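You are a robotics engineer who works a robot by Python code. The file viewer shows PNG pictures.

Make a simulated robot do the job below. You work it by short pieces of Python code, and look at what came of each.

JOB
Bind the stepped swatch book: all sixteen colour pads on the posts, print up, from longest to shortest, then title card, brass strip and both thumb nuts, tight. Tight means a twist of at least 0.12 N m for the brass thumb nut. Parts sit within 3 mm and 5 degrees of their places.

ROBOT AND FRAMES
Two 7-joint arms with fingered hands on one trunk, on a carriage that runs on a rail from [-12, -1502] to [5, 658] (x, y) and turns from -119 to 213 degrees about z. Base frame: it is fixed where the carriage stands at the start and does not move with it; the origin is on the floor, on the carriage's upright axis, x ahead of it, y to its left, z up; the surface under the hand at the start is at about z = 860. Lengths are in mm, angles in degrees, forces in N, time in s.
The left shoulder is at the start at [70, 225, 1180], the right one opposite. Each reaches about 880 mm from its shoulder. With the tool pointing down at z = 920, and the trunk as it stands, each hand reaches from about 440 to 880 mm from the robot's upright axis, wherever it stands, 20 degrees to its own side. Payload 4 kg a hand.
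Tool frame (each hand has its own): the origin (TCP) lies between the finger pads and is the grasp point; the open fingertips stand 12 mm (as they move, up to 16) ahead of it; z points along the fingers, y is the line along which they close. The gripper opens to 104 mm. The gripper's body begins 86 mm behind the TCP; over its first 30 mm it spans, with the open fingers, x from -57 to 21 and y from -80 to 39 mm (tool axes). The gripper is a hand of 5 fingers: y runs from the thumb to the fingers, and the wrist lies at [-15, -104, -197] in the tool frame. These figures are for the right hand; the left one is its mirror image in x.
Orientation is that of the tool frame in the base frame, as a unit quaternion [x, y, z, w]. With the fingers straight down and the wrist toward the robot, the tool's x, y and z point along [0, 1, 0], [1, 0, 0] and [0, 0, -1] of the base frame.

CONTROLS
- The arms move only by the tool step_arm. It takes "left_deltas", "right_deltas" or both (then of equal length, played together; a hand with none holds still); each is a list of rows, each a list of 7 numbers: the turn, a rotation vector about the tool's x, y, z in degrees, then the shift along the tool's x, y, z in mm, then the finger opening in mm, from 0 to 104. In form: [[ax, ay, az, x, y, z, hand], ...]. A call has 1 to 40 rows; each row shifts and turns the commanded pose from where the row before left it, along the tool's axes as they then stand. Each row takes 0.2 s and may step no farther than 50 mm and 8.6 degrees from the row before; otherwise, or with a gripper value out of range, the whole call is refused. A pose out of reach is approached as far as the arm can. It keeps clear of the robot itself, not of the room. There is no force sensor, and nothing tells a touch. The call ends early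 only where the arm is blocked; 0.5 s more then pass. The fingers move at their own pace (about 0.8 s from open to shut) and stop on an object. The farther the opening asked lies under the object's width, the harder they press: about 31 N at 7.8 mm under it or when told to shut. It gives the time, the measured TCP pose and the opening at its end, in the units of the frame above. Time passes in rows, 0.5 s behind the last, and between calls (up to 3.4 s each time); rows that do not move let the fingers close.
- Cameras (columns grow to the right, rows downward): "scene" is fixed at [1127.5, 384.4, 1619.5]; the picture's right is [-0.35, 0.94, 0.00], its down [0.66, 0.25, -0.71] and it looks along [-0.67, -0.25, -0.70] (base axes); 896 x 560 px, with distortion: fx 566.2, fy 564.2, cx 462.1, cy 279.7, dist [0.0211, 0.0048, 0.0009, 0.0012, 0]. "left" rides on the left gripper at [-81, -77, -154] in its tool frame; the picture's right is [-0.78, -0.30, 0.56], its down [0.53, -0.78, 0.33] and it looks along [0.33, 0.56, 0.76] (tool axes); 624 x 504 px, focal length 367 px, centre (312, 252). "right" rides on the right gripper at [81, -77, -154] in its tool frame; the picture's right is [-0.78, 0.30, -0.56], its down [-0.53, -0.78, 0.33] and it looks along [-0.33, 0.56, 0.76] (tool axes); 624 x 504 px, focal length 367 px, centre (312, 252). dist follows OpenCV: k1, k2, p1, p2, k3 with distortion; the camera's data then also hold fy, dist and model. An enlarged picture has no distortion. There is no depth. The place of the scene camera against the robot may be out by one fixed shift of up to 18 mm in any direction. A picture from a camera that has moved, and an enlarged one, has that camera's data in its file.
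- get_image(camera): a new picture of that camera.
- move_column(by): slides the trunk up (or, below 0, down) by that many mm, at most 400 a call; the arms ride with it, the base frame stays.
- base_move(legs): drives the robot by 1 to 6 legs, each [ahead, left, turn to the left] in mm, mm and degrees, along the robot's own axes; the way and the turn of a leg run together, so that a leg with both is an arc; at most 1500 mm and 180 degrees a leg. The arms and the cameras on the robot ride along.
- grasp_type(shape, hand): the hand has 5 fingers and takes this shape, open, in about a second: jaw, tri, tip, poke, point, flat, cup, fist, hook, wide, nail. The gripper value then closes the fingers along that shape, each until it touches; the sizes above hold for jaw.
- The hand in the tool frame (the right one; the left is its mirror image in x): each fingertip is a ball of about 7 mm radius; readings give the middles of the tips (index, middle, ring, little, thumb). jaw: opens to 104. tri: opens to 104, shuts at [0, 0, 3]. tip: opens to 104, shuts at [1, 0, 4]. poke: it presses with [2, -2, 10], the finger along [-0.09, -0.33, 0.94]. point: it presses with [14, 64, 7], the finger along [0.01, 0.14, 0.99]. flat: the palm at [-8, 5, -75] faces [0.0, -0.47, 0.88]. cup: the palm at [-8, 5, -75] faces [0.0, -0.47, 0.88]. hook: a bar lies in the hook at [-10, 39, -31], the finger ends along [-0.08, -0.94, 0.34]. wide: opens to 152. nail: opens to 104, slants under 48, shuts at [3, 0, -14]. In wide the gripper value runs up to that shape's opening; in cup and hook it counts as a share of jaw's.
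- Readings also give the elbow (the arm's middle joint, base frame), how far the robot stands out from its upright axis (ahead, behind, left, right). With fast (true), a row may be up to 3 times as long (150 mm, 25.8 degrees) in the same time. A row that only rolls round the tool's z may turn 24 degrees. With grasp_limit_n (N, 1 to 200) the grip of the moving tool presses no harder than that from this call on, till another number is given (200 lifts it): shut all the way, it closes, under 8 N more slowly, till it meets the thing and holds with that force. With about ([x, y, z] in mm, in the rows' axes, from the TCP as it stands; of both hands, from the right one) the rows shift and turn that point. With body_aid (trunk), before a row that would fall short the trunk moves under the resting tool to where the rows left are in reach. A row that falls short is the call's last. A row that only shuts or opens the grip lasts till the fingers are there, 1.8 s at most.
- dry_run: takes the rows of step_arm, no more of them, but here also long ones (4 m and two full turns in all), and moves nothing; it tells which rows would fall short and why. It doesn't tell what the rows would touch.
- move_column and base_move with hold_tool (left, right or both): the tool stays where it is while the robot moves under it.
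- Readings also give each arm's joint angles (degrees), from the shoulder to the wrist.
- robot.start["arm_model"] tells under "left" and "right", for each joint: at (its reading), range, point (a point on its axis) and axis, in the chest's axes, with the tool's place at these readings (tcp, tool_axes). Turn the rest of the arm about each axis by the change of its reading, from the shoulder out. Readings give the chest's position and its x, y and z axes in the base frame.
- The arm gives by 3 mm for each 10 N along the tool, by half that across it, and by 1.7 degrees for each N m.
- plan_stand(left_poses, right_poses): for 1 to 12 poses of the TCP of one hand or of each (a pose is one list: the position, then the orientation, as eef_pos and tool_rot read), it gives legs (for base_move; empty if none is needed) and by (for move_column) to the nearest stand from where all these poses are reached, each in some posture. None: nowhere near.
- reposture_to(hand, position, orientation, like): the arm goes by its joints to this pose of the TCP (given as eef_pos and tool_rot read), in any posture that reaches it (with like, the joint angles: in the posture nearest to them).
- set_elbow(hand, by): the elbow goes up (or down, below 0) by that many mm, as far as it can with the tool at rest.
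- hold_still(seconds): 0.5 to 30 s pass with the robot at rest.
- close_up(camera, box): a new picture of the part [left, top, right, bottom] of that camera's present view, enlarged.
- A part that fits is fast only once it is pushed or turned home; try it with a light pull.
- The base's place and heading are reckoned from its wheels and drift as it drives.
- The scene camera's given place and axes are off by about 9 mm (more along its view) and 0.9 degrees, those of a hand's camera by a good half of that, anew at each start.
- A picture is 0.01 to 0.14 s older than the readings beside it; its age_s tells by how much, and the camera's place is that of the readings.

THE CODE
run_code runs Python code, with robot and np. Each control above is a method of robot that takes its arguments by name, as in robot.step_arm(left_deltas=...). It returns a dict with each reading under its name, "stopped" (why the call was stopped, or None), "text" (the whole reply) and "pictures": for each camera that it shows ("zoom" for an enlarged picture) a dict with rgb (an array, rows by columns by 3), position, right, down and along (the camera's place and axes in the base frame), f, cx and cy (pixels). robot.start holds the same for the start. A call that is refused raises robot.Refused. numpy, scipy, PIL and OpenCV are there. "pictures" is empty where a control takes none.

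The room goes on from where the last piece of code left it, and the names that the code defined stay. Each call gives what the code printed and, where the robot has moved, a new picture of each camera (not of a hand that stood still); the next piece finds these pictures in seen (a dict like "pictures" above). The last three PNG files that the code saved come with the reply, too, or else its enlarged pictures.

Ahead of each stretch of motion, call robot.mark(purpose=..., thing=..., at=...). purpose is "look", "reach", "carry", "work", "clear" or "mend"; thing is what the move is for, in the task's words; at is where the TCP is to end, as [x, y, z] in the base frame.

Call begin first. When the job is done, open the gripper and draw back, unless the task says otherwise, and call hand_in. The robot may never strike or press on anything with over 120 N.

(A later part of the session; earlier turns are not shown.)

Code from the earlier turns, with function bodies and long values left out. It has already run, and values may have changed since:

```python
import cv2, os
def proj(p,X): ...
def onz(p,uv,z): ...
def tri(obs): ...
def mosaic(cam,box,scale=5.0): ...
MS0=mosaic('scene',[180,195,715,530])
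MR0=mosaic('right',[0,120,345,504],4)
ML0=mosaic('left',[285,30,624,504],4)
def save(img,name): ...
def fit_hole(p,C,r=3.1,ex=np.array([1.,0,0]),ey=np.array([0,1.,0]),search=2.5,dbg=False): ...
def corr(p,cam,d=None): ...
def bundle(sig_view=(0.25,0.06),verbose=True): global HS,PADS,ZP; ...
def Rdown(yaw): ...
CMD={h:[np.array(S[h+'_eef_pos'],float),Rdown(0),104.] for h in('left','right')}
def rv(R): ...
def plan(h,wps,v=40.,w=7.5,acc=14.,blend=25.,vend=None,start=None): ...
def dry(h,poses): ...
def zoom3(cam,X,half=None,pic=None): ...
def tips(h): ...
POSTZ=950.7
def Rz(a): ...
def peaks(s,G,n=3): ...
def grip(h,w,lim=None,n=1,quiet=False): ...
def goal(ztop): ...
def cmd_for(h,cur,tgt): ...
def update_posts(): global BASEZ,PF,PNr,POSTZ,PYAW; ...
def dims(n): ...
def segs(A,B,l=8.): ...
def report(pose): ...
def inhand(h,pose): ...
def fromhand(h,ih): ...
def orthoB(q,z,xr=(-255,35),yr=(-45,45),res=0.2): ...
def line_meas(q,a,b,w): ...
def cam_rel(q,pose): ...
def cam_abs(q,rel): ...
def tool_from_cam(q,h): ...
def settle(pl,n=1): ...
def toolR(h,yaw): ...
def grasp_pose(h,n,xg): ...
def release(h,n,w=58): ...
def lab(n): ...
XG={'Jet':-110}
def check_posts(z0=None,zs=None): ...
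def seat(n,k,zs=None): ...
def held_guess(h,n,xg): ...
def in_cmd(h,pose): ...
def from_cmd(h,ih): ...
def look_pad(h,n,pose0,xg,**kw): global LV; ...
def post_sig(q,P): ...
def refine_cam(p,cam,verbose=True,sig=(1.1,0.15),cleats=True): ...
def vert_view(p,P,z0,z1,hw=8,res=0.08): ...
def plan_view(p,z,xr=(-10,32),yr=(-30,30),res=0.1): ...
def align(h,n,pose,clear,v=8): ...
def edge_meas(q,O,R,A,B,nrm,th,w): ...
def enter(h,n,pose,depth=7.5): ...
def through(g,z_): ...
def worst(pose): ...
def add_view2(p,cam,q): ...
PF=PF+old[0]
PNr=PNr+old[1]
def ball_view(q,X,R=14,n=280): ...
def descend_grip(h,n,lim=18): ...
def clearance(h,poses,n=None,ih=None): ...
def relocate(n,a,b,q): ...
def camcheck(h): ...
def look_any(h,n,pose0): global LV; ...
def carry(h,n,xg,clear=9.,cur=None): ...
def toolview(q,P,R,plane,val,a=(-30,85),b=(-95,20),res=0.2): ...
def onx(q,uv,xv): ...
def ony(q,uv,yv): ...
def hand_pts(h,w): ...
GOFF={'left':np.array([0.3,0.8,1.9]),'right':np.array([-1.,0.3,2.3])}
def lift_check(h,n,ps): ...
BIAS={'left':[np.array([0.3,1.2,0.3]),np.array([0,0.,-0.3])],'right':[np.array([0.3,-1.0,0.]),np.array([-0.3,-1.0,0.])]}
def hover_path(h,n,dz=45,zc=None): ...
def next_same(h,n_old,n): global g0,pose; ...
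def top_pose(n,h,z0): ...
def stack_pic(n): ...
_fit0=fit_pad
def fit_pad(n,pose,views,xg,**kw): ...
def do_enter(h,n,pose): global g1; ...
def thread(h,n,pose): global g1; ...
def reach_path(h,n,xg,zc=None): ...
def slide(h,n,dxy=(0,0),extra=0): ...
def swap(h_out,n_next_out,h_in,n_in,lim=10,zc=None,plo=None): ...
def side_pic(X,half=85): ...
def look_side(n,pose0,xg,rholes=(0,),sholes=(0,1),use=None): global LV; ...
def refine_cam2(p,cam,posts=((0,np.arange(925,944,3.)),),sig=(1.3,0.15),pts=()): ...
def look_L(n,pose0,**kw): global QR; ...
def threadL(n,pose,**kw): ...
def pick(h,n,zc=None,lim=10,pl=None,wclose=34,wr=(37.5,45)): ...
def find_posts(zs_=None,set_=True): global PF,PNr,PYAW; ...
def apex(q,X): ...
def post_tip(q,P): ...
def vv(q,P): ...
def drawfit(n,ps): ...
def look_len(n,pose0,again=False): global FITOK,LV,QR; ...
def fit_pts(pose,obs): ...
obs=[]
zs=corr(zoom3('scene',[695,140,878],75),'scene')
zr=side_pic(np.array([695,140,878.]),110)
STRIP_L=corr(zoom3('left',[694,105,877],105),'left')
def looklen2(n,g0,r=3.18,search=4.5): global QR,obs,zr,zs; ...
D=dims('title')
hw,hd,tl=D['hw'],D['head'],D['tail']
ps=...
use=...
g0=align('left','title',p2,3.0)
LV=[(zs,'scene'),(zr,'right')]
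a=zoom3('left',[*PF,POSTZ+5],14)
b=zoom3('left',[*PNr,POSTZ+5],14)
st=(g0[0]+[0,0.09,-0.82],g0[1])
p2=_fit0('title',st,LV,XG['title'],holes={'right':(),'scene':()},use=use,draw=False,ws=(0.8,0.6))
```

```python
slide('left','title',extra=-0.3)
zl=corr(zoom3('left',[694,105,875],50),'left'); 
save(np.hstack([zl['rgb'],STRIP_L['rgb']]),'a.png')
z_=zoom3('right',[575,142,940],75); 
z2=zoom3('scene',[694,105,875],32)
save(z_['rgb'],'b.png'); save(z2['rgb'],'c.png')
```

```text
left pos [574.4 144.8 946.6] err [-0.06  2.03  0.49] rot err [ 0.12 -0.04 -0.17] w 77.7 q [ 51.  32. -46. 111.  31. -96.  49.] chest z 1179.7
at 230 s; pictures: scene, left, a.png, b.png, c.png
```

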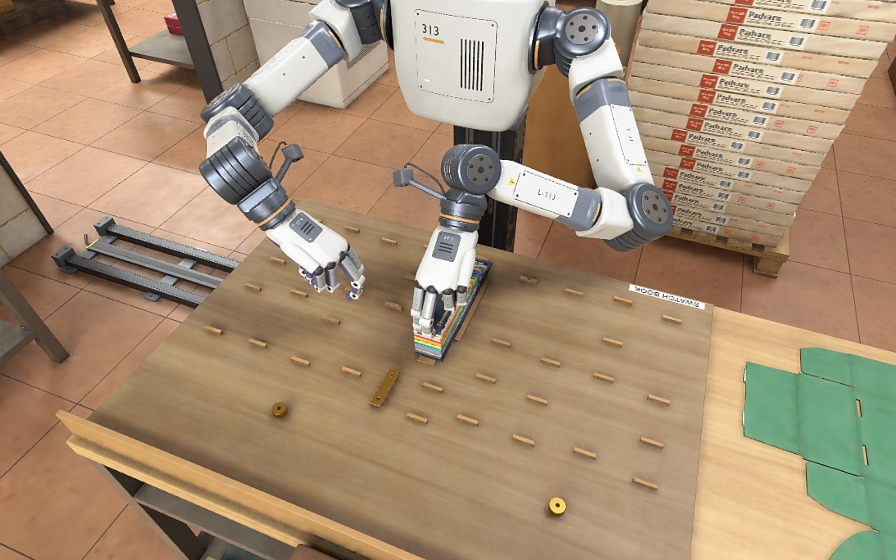

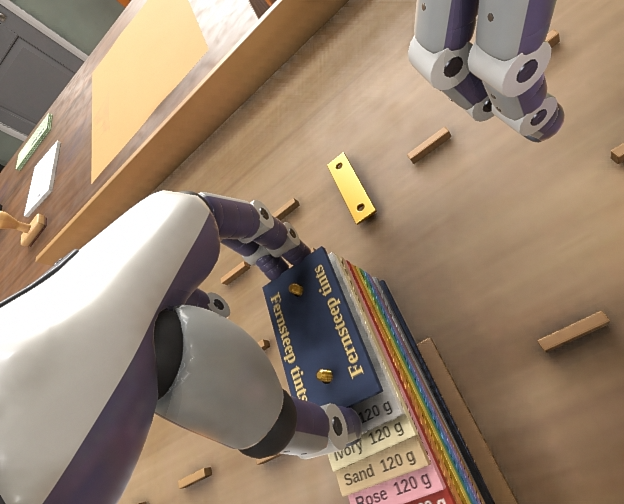

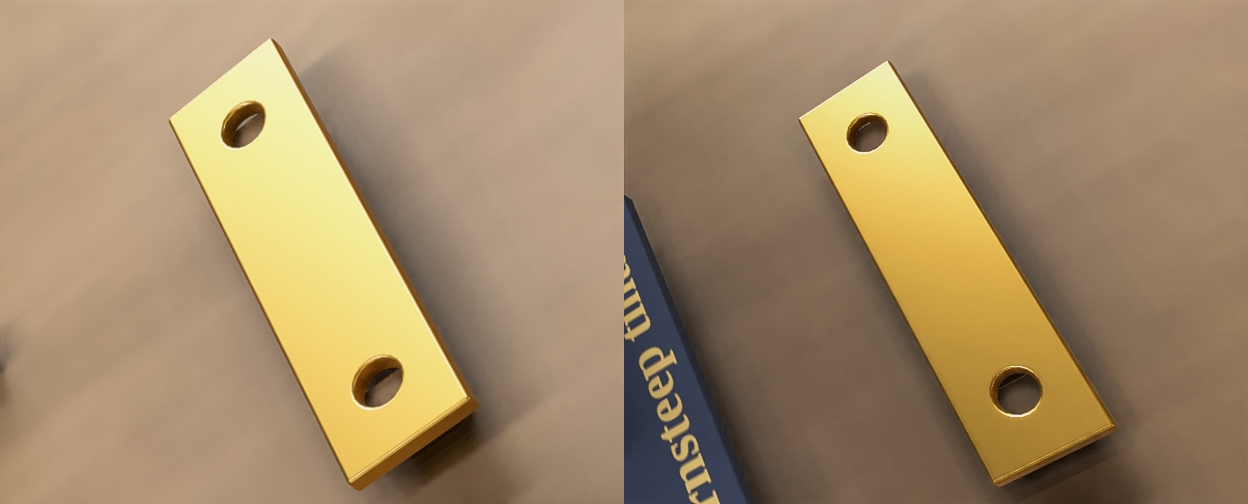

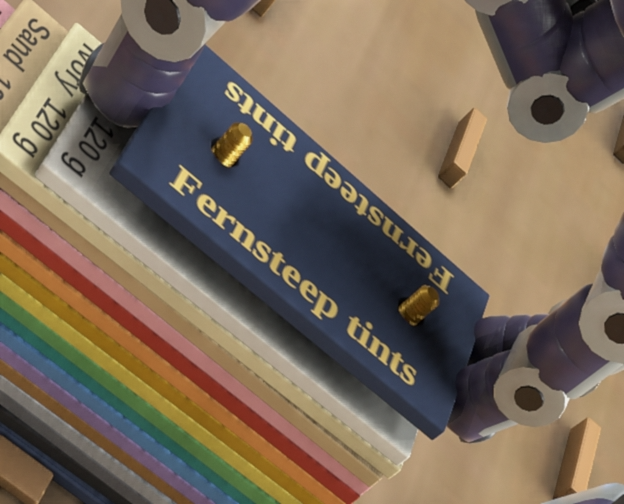

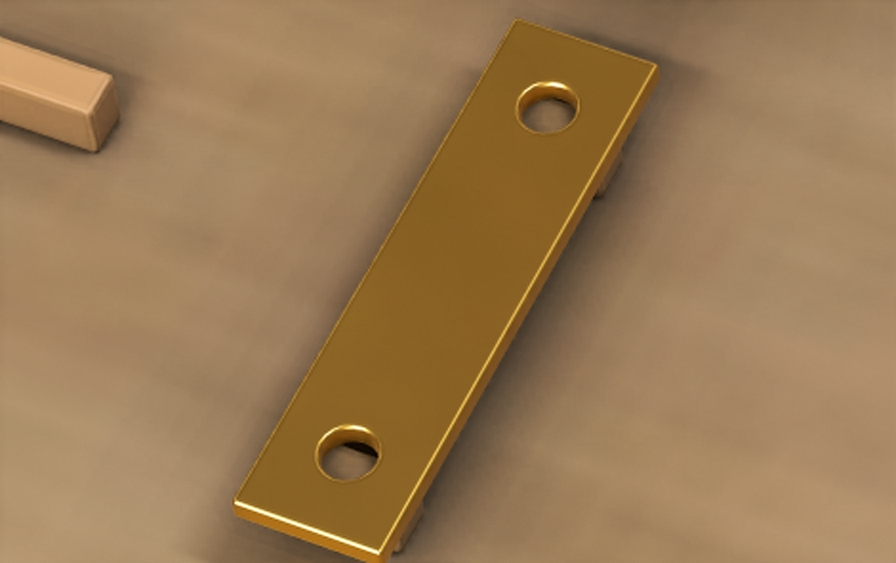

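```python
q=corr(z2,'scene')
Cn=np.array([onz(q,u,877.3) for u in [(517,19),(657,66),(381,553),(234,500)]]).reshape(4,3); print(Cn, [np.linalg.norm(Cn[i]-Cn[(i+1)%4]) for i in range(4)], Cn.mean(0))
print(onz(q,(234,517),875.3),onz(q,(234,517),875.0))
PADS['strip']=np.array([718.35,105.0,-0.5]); XG['strip']=-HS/2
ZS=877.3
g=np.array([694.4,105.2,0])+GOFF['left']; g[2]=881.7; R=toolR('left',-0.5)
p0,R0,_=CMD['left']
Rm=Rdown(-45)
pl=plan('left',[([p0[0],p0[1],985],R0,92),([650,120,983],Rdown(-55),60),(g+[-4,0,62],R,36),(g,R,36,16)],v=40,acc=12,blend=14,start=[p0,R0,92])
print(clearance('left',pl)); 
dry('left',[(p0,R0,92)]+pl)
for a in pl: print(np.round(a[0],1),round(a[2]),np.round(rv(a[1]@R0.T)))
```

```text
[[660.68  97.04 877.3 ]
 [660.87 114.35 877.3 ]
 [728.16 113.89 877.3 ]
 [727.9   96.43 877.3 ]] [np.float64(17.309739648278825), np.float64(67.29094271739557), np.float64(17.465302489316123), np.float64(67.22295435688076)] [694.4  105.43 877.3 ]
[[728.7  96.6 875.3]] [[728.54  96.48 875.  ]]
(18.0, 0, 2)
21 rows; every row is in reach
left fingertips at the last pose, as now bent (base frame): [[687.0, 62.0, 878.0], [703.0, 62.0, 878.0], [720.0, 110.0, 948.0], [732.0, 111.0, 952.0], [696.0, 152.0, 878.0]]
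[574.5 142.8 953.6] 92 [ 0. -0. -0.]
[574.5 142.8 972.4] 92 [-0.  0. -0.]
[579.1 141.4 984.9] 90 [-0.  0. -3.]
[589.1 138.4 984.6] 86 [ -0.   0. -11.]
[599.2 135.3 984.3] 82 [ -0.   0. -18.]
[609.3 132.3 984.1] 77 [ -0.   1. -25.]
[619.4 129.2 983.8] 73 [ -0.   1. -33.]
[629.5 126.2 983.5] 69 [ -1.   1. -40.]
[639.6 123.1 983.3] 64 [ -1.   1. -47.]
[649.6 120.1 982.4] 60 [ -1.   1. -54.]
[658.2 117.2 975.1] 55 [ -1.   1. -62.]
[666.6 114.3 967. ] 50 [ -1.   1. -69.]
[675.  111.4 958.9] 45 [ -1.   1. -76.]
[683.  108.6 951.1] 41 [ -1.   1. -83.]
[688.7 106.7 945.2] 37 [ -0.   2. -88.]
[691.1 106.  935.2] 36 [ -0.   2. -90.]
[692.2 106.  920. ] 36 [ -0.   2. -90.]
[693.2 106.  904.5] 36 [ -0.   2. -90.]
[694.2 106.  889.2] 36 [ -0.   2. -90.]
[694.7 106.  881.7] 36 [ -0.   2. -90.]
at 230 s; pictures: scene
```

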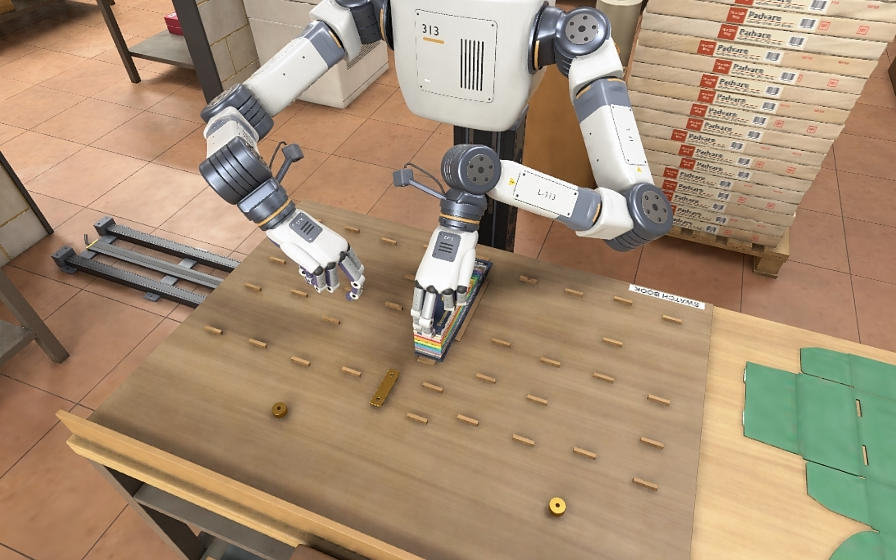

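```python
release('left','title',92)
print(lab('strip'))
ok=pick('left','strip',pl=pl,wclose=9,wr=(12,20)); print(ok)
z_=side_pic(np.array([575,142,938.]),70); save(z_['rgb'],'b.png')
z2=zoom3('scene',[694,105,880],50); zl=zoom3('left',[690,105,878],110); save(np.hstack([cv2.resize(z2['rgb'],(806,504)),zl['rgb']]),'a.png')
find_posts()
```

```text
brass strip
clearance (18.0, 0, 2)
left pos [695.  106.7 881.4] err [ 0.3  0.7 -0.3] rot err [-0.23 -0.11 -0.19] w 36.7 q [ 71.   9. -44.  30.  80. -85. -80.] chest z 1179.7
left pos [695.  107.  881.6] err [ 0.3  1.  -0.1] rot err [-0.23 -0.11 -0.19] w 16.8 q [ 71.   9. -44.  30.  80. -85. -80.] chest z 1179.7
[[-8.4, 14.8, 4.6], [8.3, 14.7, 2.9], [25.0, -7.8, -61.8], [35.7, -8.5, -67.7], [-1.2, -13.2, 2.7]]
True
post shift [ 0.5  -0.32] 6.24; post shift [ 0.39 -1.28] 6.3; gap 48.06 yaw 0.74
at 238 s; pictures: scene, left, b.png, a.png
```

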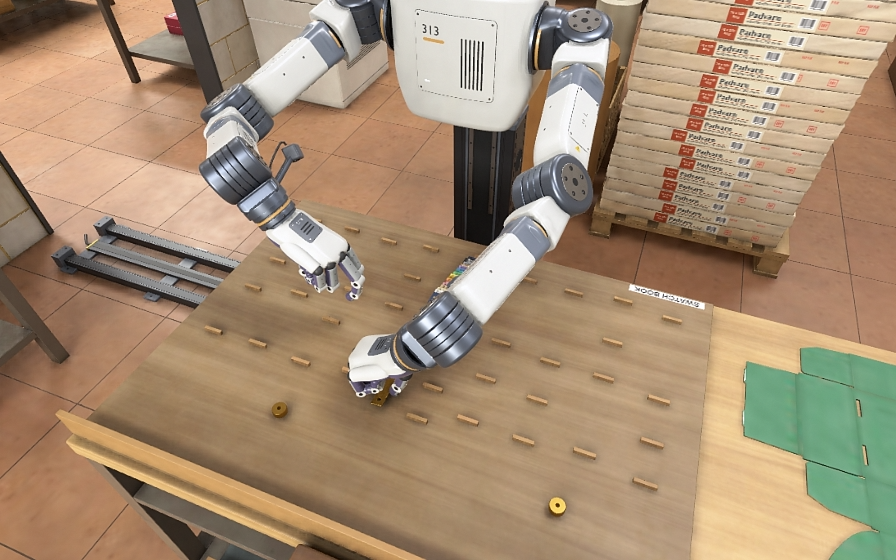

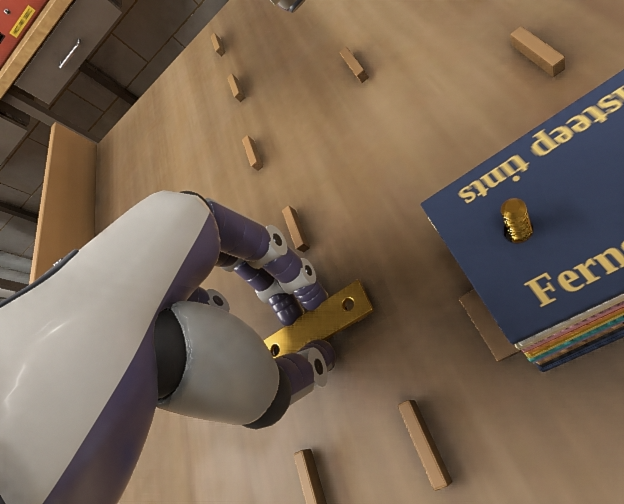

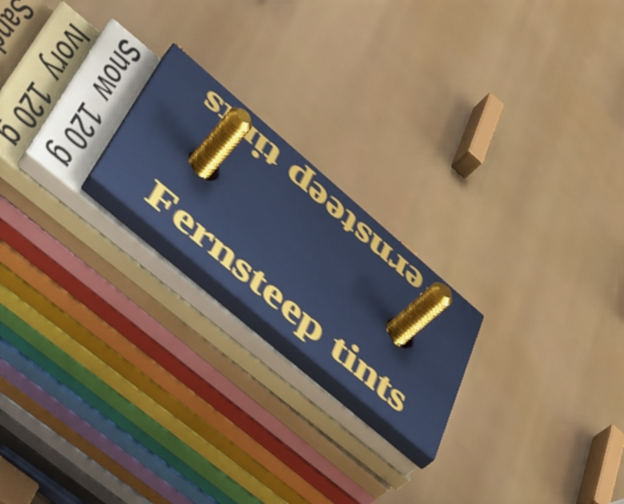

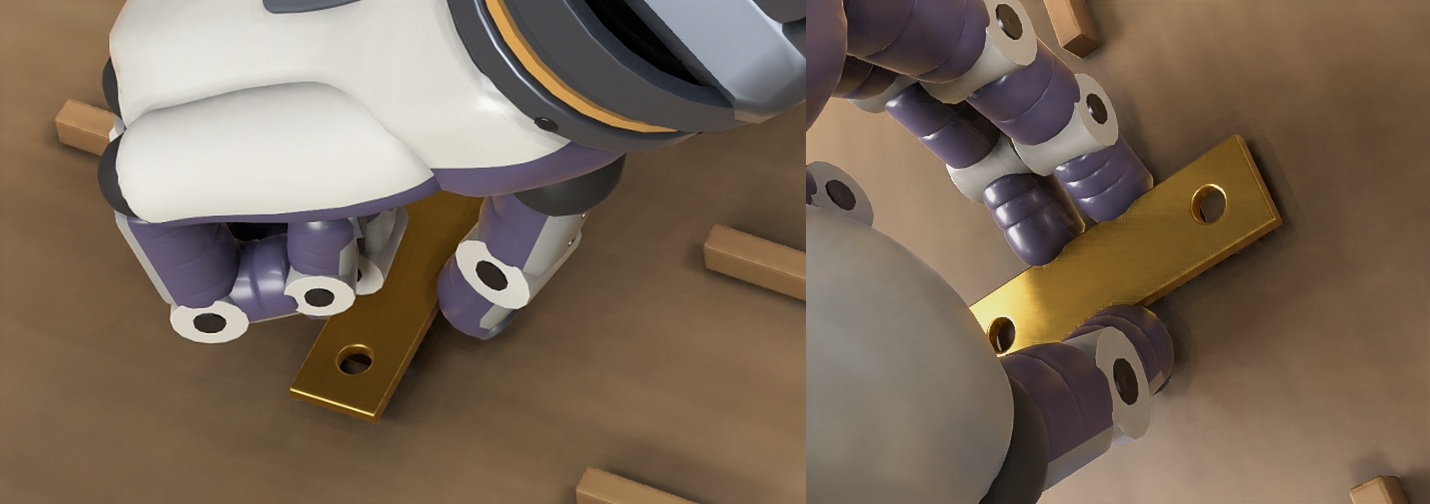

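```python
PF=np.array([598.91,141.77]); PNr=np.array([550.97,142.07]); PYAW=-0.3644
q=corr(zoom3('scene',[694,112,877],26),'scene'); im=q['rgb'].copy()
for z,c in((873,(255,0,0)),(875,(0,255,0)),(877,(0,0,255))):
    u=proj(q,[693.5,120.3,z])[0]; r=7*q['f']/np.linalg.norm(np.array([694,120,875])-q['position'])
    cv2.circle(im,(int(u[0]),int(u[1])),int(r),c,1,cv2.LINE_AA)
save(im,'a.png')
zl=zoom3('left',[694,102,877],55); save(zl['rgb'],'b.png')
print(tips('left'))
```

```text
[[686.43  92.28 877.04]
 [703.13  92.19 878.78]
 [719.97 114.75 943.42]
 [730.67 115.34 949.34]
 [693.96 120.2  878.84]]
at 238 s; pictures: a.png, b.png
```

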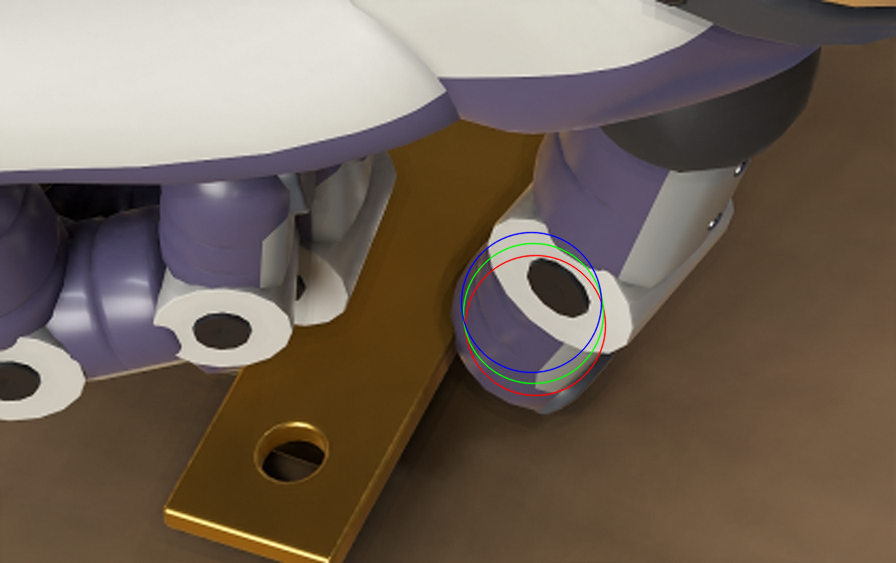

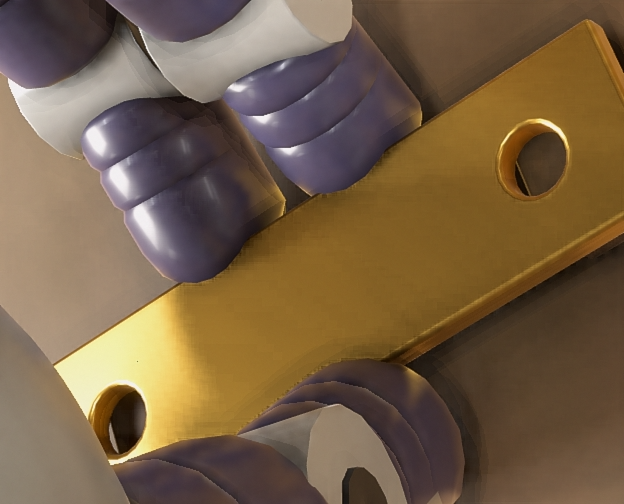

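```python
cur=(np.array([718.35,105.2,877.3])+BIAS['left'][0]*[0.5,0.5,1],Rz(-0.5))
g0=carry('left','strip',XG['strip'],clear=8,cur=cur)
m=mosaic('right',[40,0,470,260],3.3)
QR=refine_cam2(m,'right',posts=((0,np.arange(939,945.1,1.5)),(1,np.arange(939,945.1,1.5))))
C=g0[0]+g0[1]@np.array([-24,0,0]); zs=corr(zoom3('scene',C,45),'scene'); zr=side_pic(C,60)
save(zs['rgb'],'a.png'); save(zr['rgb'],'b.png')
```

```text
clearance (8.0, 11, 68) of 12
left pos [575.2 142.2 965.9] err [0.64 0.29 1.28] rot err [-0.34  0.   -0.32] w 14.9 q [ 59.  31. -40.  82.  87. -93. -51.] chest z 1180.8
[[-8.4, 14.8, 4.6], [8.9, 13.5, 2.7], [25.0, -4.0, -66.4], [36.9, -6.1, -69.7], [0.6, -13.8, 3.4]]
cam fix [ 2.79 -0.03  0.49] [-0.18  0.16 -0.06] cleats [ 0.12  0.08  0.04 -0.   -0.05 -0.15 -0.01  0.52 -0.02] posts [ 0.17  0.04 -2.11  0.05  0.07] holes []
at 240 s; pictures: scene, left, a.png, b.png
```

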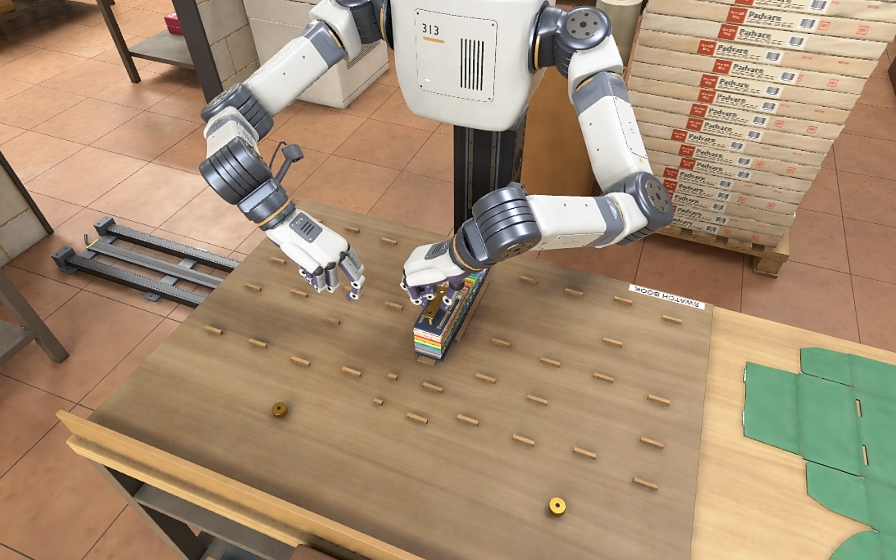

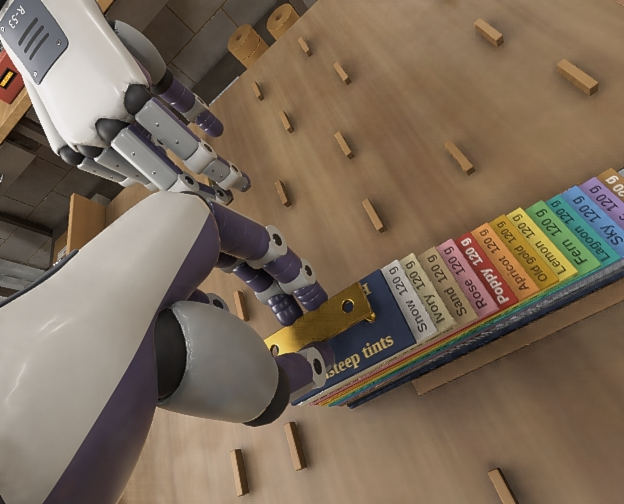

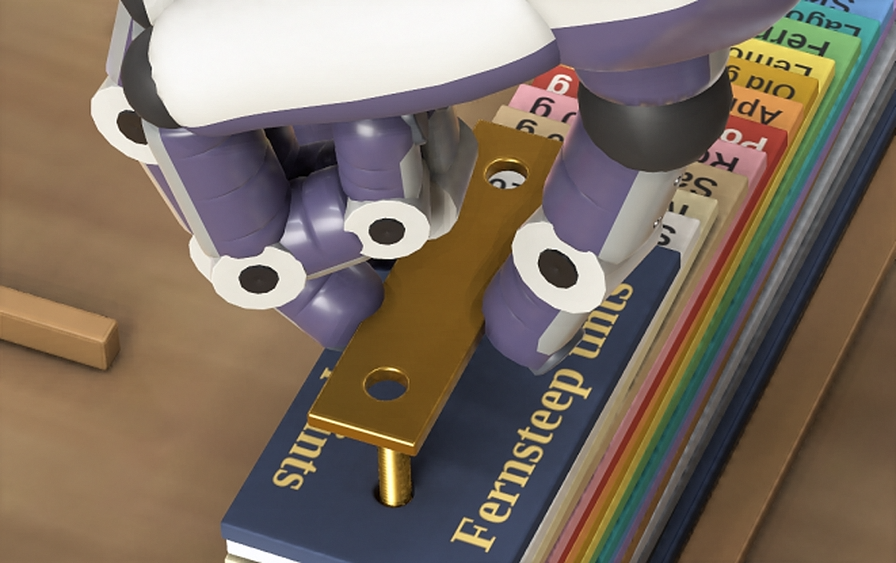

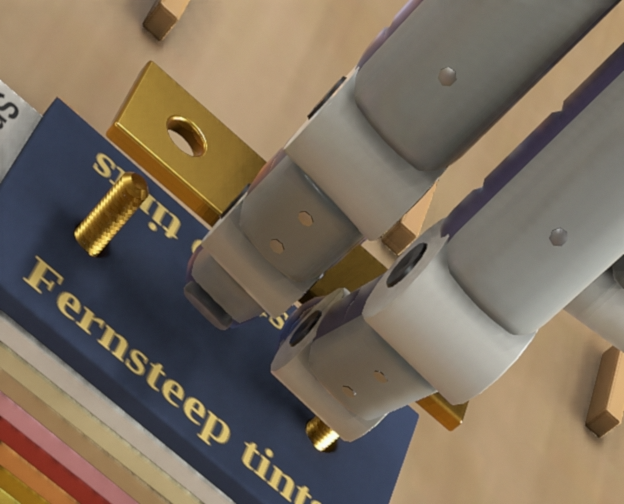

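```python
def look_strip(g0,search=4.0):
    global QR,zs,zr,obs
    m=mosaic('right',[40,0,470,260],3.3)
    QR=refine_cam2(m,'right',posts=((1,np.arange(939,945.1,1.5)),))
    O,R=g0; C=O+R@np.array([-24,0,0]); zs=corr(zoom3('scene',C,45),'scene'); zr=side_pic(C,60); obs=[]
    for q,nm,idx in((zs,'scene',(0,1)),(zr,'right',(1,))):
        for i in idx:
            M=np.array([-HS*i,0,0]); f=fit_hole(q,O+R@M,3.25,R[:,0],R[:,1],search=search); print(nm,i,f['C']-(O+R@M),np.round([f['r'],f['rms'],f['inl']],2)); obs.append((q,M,f['uv'],0.1))
    Hn,e=tri([(obs[1][0],obs[1][2]),(obs[2][0],obs[2][2])]); print('near hole',Hn-np.r_[PNr,POSTZ],e)
    ps=fit_pts(g0,obs); return ps
def drawstrip(ps):
    O,R=ps; ims=[]
    for q in (zs,zr):
        im=q['rgb'].copy(); C=np.array([(9.7,8.7,0),(9.7,-8.7,0),(-HS-9.7,-8.7,0),(-HS-9.7,8.7,0)])
        cv2.polylines(im,[np.int32(proj(q,O+C@R.T)*16)],True,(0,255,0),1,cv2.LINE_AA,4); t=np.linspace(0,2*np.pi,40)
        for i in(0,1): cv2.polylines(im,[np.int32(proj(q,O+np.c_[3.25*np.cos(t)-HS*i,3.25*np.sin(t),0*t]@R.T)*16)],True,(255,0,0),1,cv2.LINE_AA,4)
        for P in(PF,PNr): cv2.polylines(im,[np.int32(proj(q,np.c_[P[0]+1.4*np.cos(t),P[1]+1.4*np.sin(t),POSTZ+0*t])*16)],True,(0,0,255),1,cv2.LINE_AA,4)
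        ims.append(cv2.resize(im,(int(im.shape[1]*504/im.shape[0]),504),interpolation=cv2.INTER_AREA))
    save(np.hstack(ims),'fit.png')
ps=look_strip(g0); 
def rep2(ps):
    O,R=ps; N=O+R@np.array([-HS,0,0]); print('far',O[:2]-PF,'near',N[:2]-PNr,'underside',O[2]-2-POSTZ,N[2]-2-POSTZ,rv(R@Rz(PYAW).T))
rep2(ps); drawstrip(ps)
```

```text
cam fix [ 2.69 -0.15  0.45] [-0.18  0.13 -0.07] cleats [ 0.13  0.09  0.04 -0.   -0.05 -0.15 -0.01  0.54 -0.02] posts [0.05 0.06] holes []
scene 0 [-0.84 -0.95  0.  ] [3.24 0.03 0.79]
scene 1 [-0.67 -0.99  0.  ] [3.22 0.06 0.72]
right 1 [1.4  1.98 0.  ] [3.23 0.08 0.61]
near hole [ 0.95 -0.39 11.64] [0.14203590177725506, 0.14203590177723943]
res [0.0, 0.14, 0.14]
far [ 0.95 -0.11] near [ 0.95 -0.39] underside 10.199305041435196 9.639729261477783 [-0.   -0.67  0.35]
at 240 s; pictures: fit.png
```

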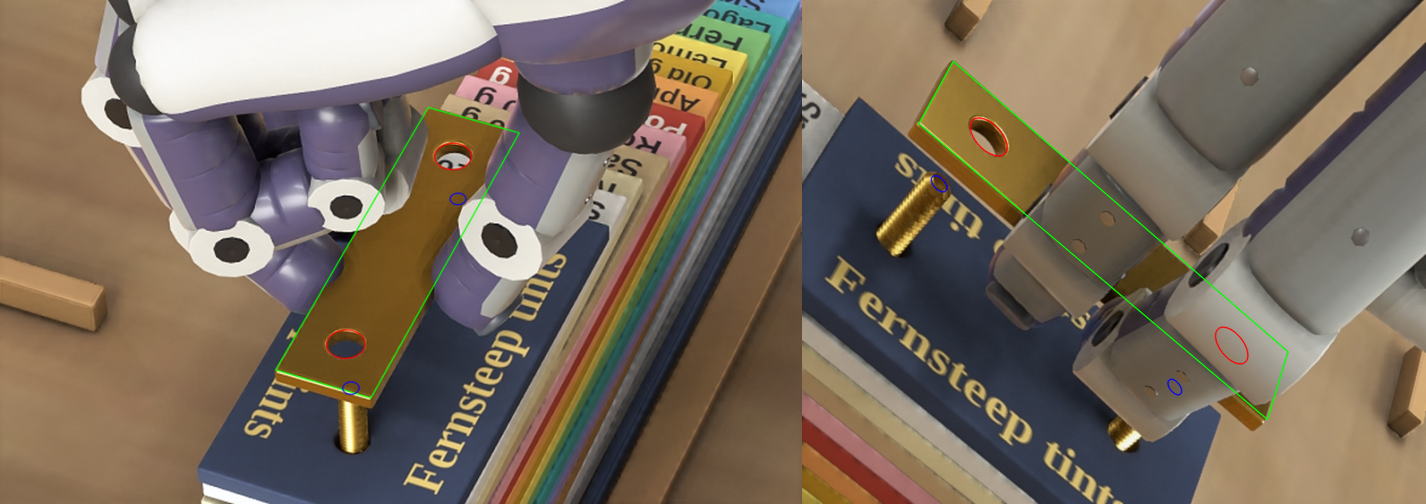

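```python
g0=align('left','strip',ps,3.0)
ps=look_strip(g0,search=3.0); rep2(ps); drawstrip(ps); print(worst(ps))
```

```text
left pos [574.  142.6 958.9] err [0.37 0.43 1.19] rot err [-0.12  0.13  0.02] w 14.9 q [ 58.  31. -40.  82.  87. -93. -51.] chest z 1180.8
cam fix [ 2.7  -0.14  0.79] [-0.18  0.13 -0.09] cleats [ 0.14  0.1   0.05 -0.   -0.06 -0.16  0.03  0.72  0.  ] posts [-0.03  0.07  0.1 ] holes []
scene 0 [0.52 0.6  0.  ] [3.22 0.03 0.85]
scene 1 [0.4  0.33 0.  ] [3.21 0.03 0.81]
right 1 [ 0.62 -0.03  0.  ] [3.25 0.08 0.68]
near hole [0.53 0.27 4.93] [0.16304129051369476, 0.16304129051377297]
res [0.0, 0.16, 0.16]
far [0.53 0.61] near [0.53 0.27] underside 3.0065739850369937 2.93251791126238 [-0.   -0.09  0.4 ]
0.8053217703598796
at 241 s; pictures: scene, left, fit.png
```

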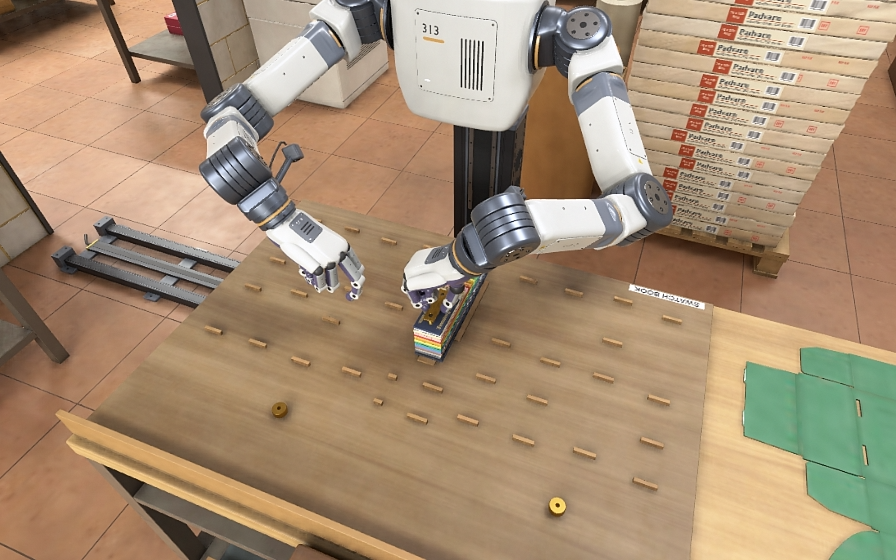

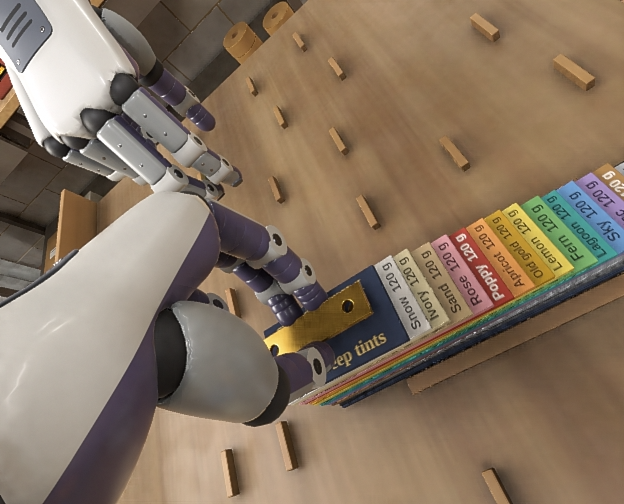

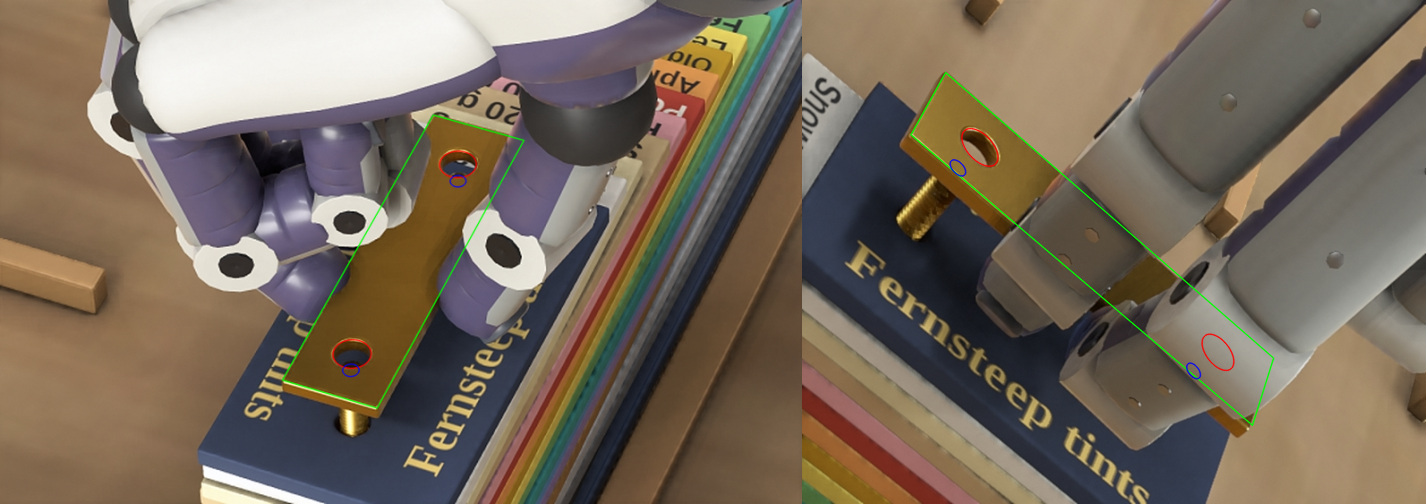

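```python
g1,z_=enter('left','strip',ps,depth=4.4)
zr=zoom3('right',[565,142,945],55); save(z_['rgb'],'a.png'); save(zr['rgb'],'b.png'); print(CMD['left'][0])
```

```text
left pos [574.  141.7 951.4] err [ 0.9  -0.05  1.05] rot err [-0.12  0.05 -0.03] w 14.9 q [ 57.  31. -40.  82.  87. -93. -52.] chest z 1180.8
[573.1  141.75 950.35]
at 242 s; pictures: scene, left, a.png, b.png
```

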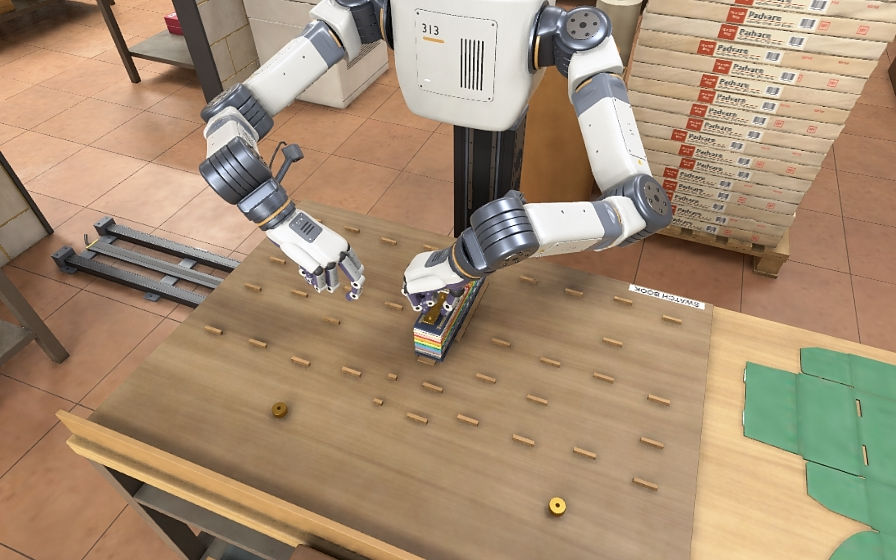

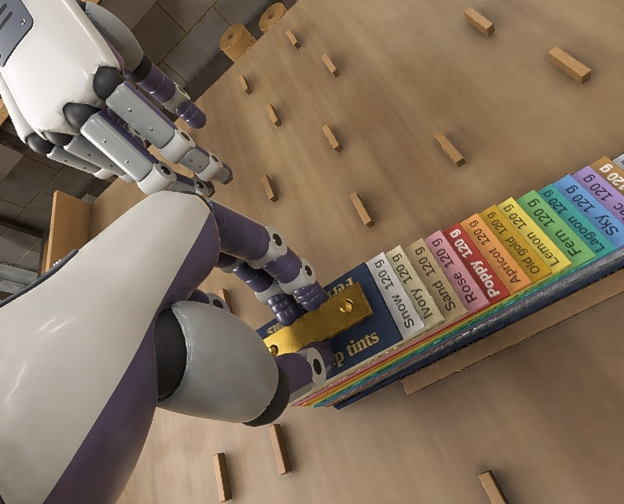

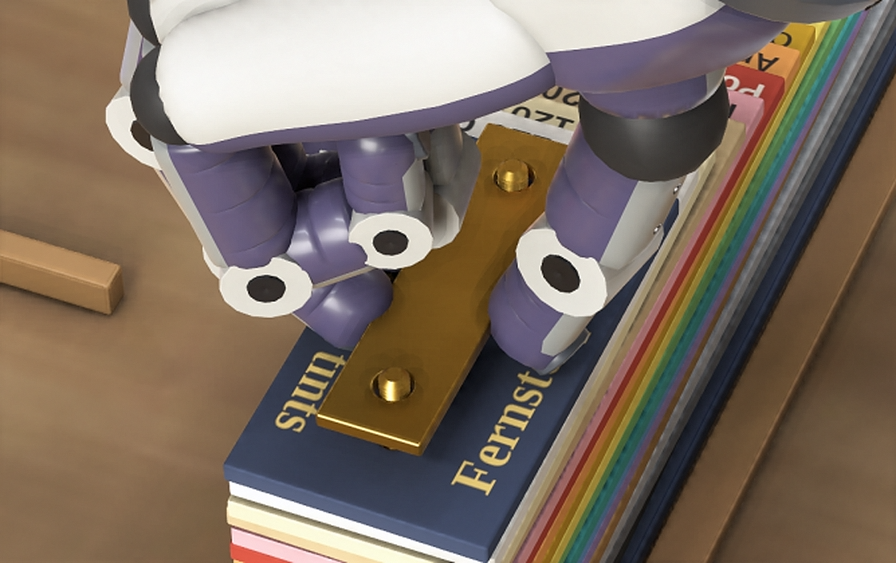

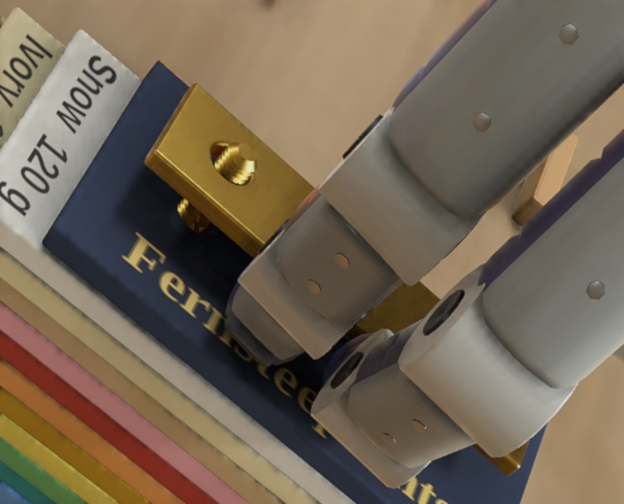

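```python
na=corr(zoom3('scene',[785,397,876],20),'scene'); nb=corr(zoom3('scene',[785,-32,876],20),'scene')
save(na['rgb'],'a.png'); save(nb['rgb'],'b.png'); print(na['f'],na['rgb'].shape,np.linalg.norm(na['position']-[785,397,876]))
print(type(MS0), [ (k,type(v)) for k,v in MR0.items()] if isinstance(MR0,dict) else MR0)
for nm,M in(('R',MR0),('L',ML0)):
    print(nm,M['position'],M['rgb'].shape,proj(M,[785,397,876]),proj(M,[785,-32,876]))
```

```text
8866.2 (563, 896, 3) 798.3457444528985
<class 'dict'> [('position', <class 'numpy.ndarray'>), ('right', <class 'numpy.ndarray'>), ('down', <class 'numpy.ndarray'>), ('along', <class 'numpy.ndarray'>), ('f', <class 'numpy.float64'>), ('cx', <class 'numpy.float64'>), ('cy', <class 'numpy.float64'>), ('rgb', <class 'numpy.ndarray'>), ('cam', <class 'str'>)]
R [ 502.1   22.1 1301. ] (1536, 1380, 3) [[-589.95 -624.15]] [[919.72 382.07]]
L [ 469.2  256.9 1347.7] (1896, 1356, 3) [[259.19 855.91]] [[1422.92   79.04]]
at 242 s; pictures: a.png, b.png
```

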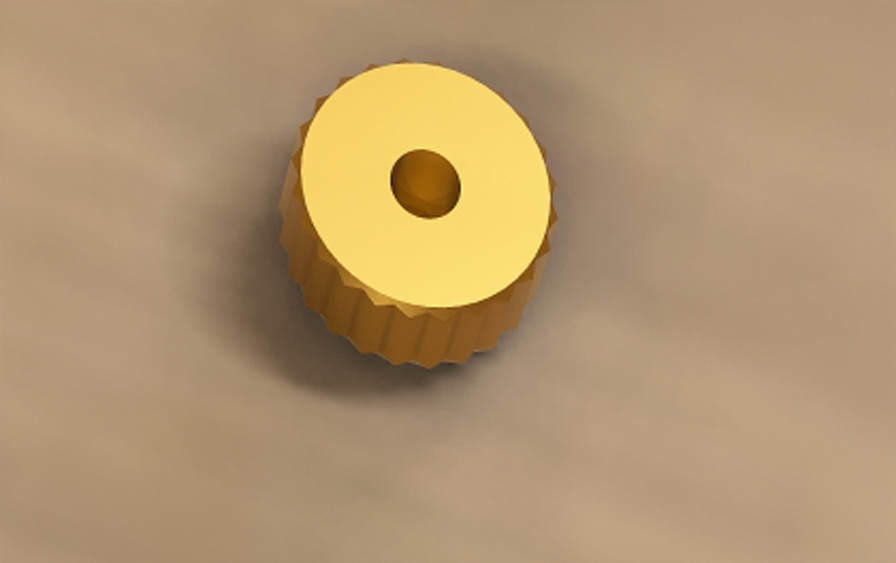

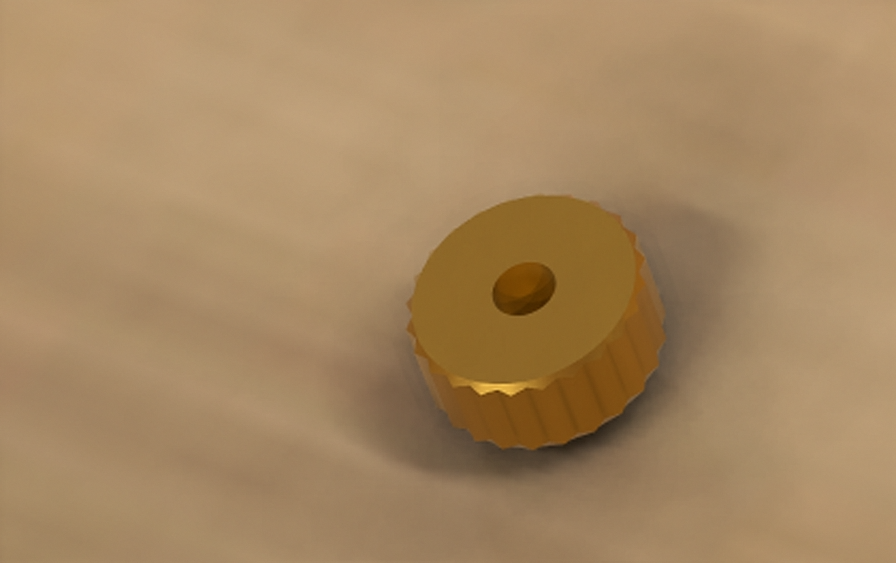

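```python
def crop(M,X,h=60,s=5):
    u=proj(M,X)[0]; x0,y0=int(u[0]-h),int(u[1]-h); return cv2.resize(M['rgb'][y0:y0+2*h,x0:x0+2*h],None,fx=s,fy=s,interpolation=cv2.INTER_CUBIC)
save(np.hstack([crop(ML0,[785,397,876]),crop(MR0,[785,-32,876])]),'a.png')
for nm,q,M,X,u in(('A',na,ML0,None,(426,184)),('B',nb,MR0,None,(524,289))):
    C=onz(q,u,882).ravel()
    f1=fit_hole(q,C,11.0,search=0); f1=fit_hole(q,f1['C'],f1['r'],search=0); fh=fit_hole(q,C,3.0,search=1)
    f2=fit_hole(M,C,11.0,search=6)
    print(nm,f1['C'],f1['r'],f1['rms'],'hole',fh['C'],fh['r'],'| hand',f2['C'],f2['r'],f2['rms'],f2['inl']); print(tri([(q,f1['uv']),(M,f2['uv'])]))
zl=zoom3('left',[785,-32,876],40); save(zl['rgb'],'b.png')
```

```text
A [780.61 393.58 882.  ] 10.181972971799649 0.003239165493649363 hole [780.6  393.57 882.  ] 2.887108237963343 | hand [786.72 399.84 882.  ] 10.458172594682038 0.053075251007498894 0.8472222222222222
(array([782.84, 395.68, 888.21]), [2.2617316573208974, 2.261731657320858])
B [785.97 -20.62 882.  ] 10.671069994248668 0.0641059707238766 hole [785.62 -21.04 882.  ] 2.8844023580861475 | hand [781.66 -28.66 882.  ] 10.21680817978993 0.07097566098585752 0.8472222222222222
(array([783.87, -26.79, 876.32]), [2.7858025909786073, 2.785802590978503])
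at 242 s; pictures: a.png, b.png
```

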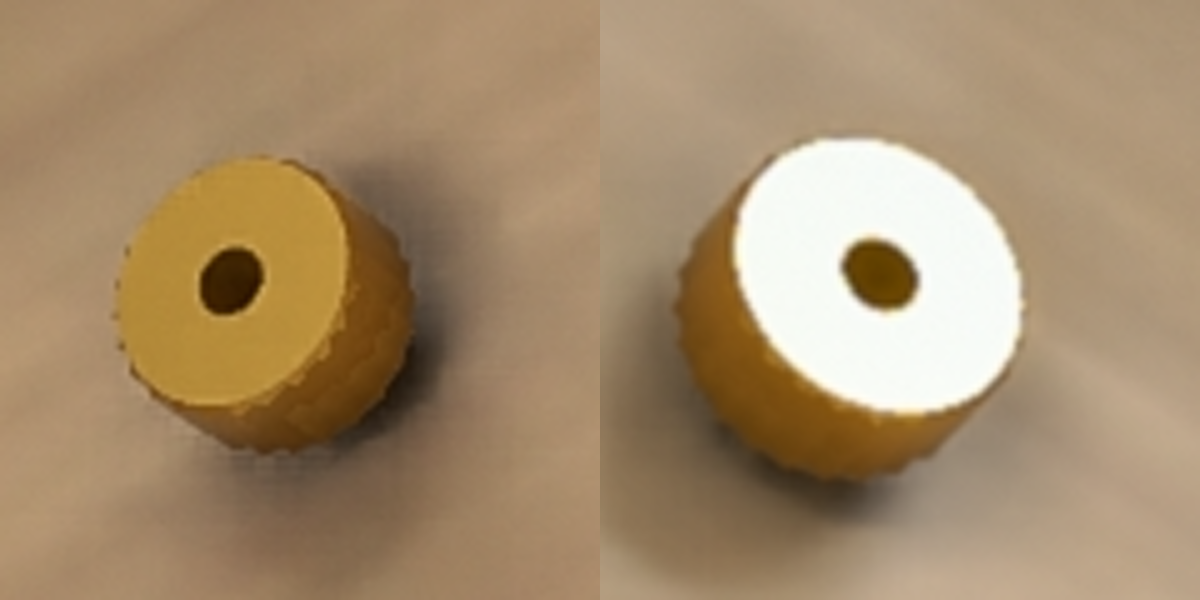

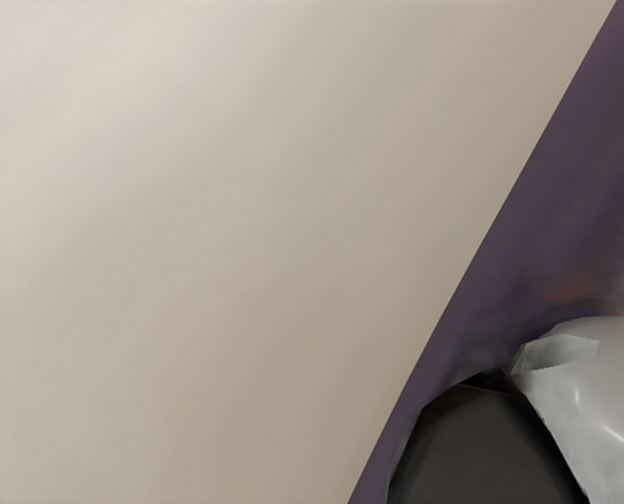

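```python
NUT={}
for nm,q,M0,cam,u in(('A',na,ML0,'left',(426,184)),('B',nb,MR0,'right',(524,289))):
    M=corr(M0,cam)
    C=onz(q,u,882).ravel()
    fh=fit_hole(q,C,2.9,search=1)
    f2=fit_hole(M,C,10.2,search=7); f3=fit_hole(M,f2['C'],2.9,search=1)
    print(nm,'hole',fh['C'],fh['r'],'| hand',f2['C'],f2['r'],f2['rms'],f2['inl'],f3['C'],f3['r']); X,e=tri([(q,fh['uv']),(M,f3['uv'])]); print(X,e); NUT[nm]=X
# knurl height and radius from the scene picture of A
X=NUT['A']
im=na['rgb'].copy(); t=np.linspace(0,2*np.pi,80)
for r,dz,c in((10.2,0,(255,0,0)),(11.2,-0.6,(0,255,0)),(11.2,-11,(0,0,255))):
    cv2.polylines(im,[np.int32(proj(na,X+np.c_[r*np.cos(t),r*np.sin(t),dz+0*t])*16)],True,c,1,cv2.LINE_AA,4)
save(im,'a.png')
X=NUT['B']; im=nb['rgb'].copy()
for r,dz,c in((10.2,0,(255,0,0)),(11.2,-0.6,(0,255,0)),(11.2,-11,(0,0,255))):
    cv2.polylines(im,[np.int32(proj(nb,X+np.c_[r*np.cos(t),r*np.sin(t),dz+0*t])*16)],True,c,1,cv2.LINE_AA,4)
save(im,'b.png')
```

```text
A hole [780.6  393.58 882.  ] 2.888021411218188 | hand [781.31 393.7  882.  ] 10.217183852391964 0.05721010813506854 0.8333333333333334 [781.33 393.67 882.  ] 2.7898927413371424
[780.91 393.53 882.63] [0.0422020707258355, 0.042202070725950586]
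B hole [785.62 -21.04 882.  ] 2.885246552830382 | hand [786.22 -22.23 882.  ] 10.300301602564769 0.040932165695182585 0.9861111111111112 [786.25 -22.22 882.  ] 2.6641537160162416
[785.8  -21.63 882.14] [0.6293883936444011, 0.6293883936444109]
at 242 s; pictures: a.png, b.png
```

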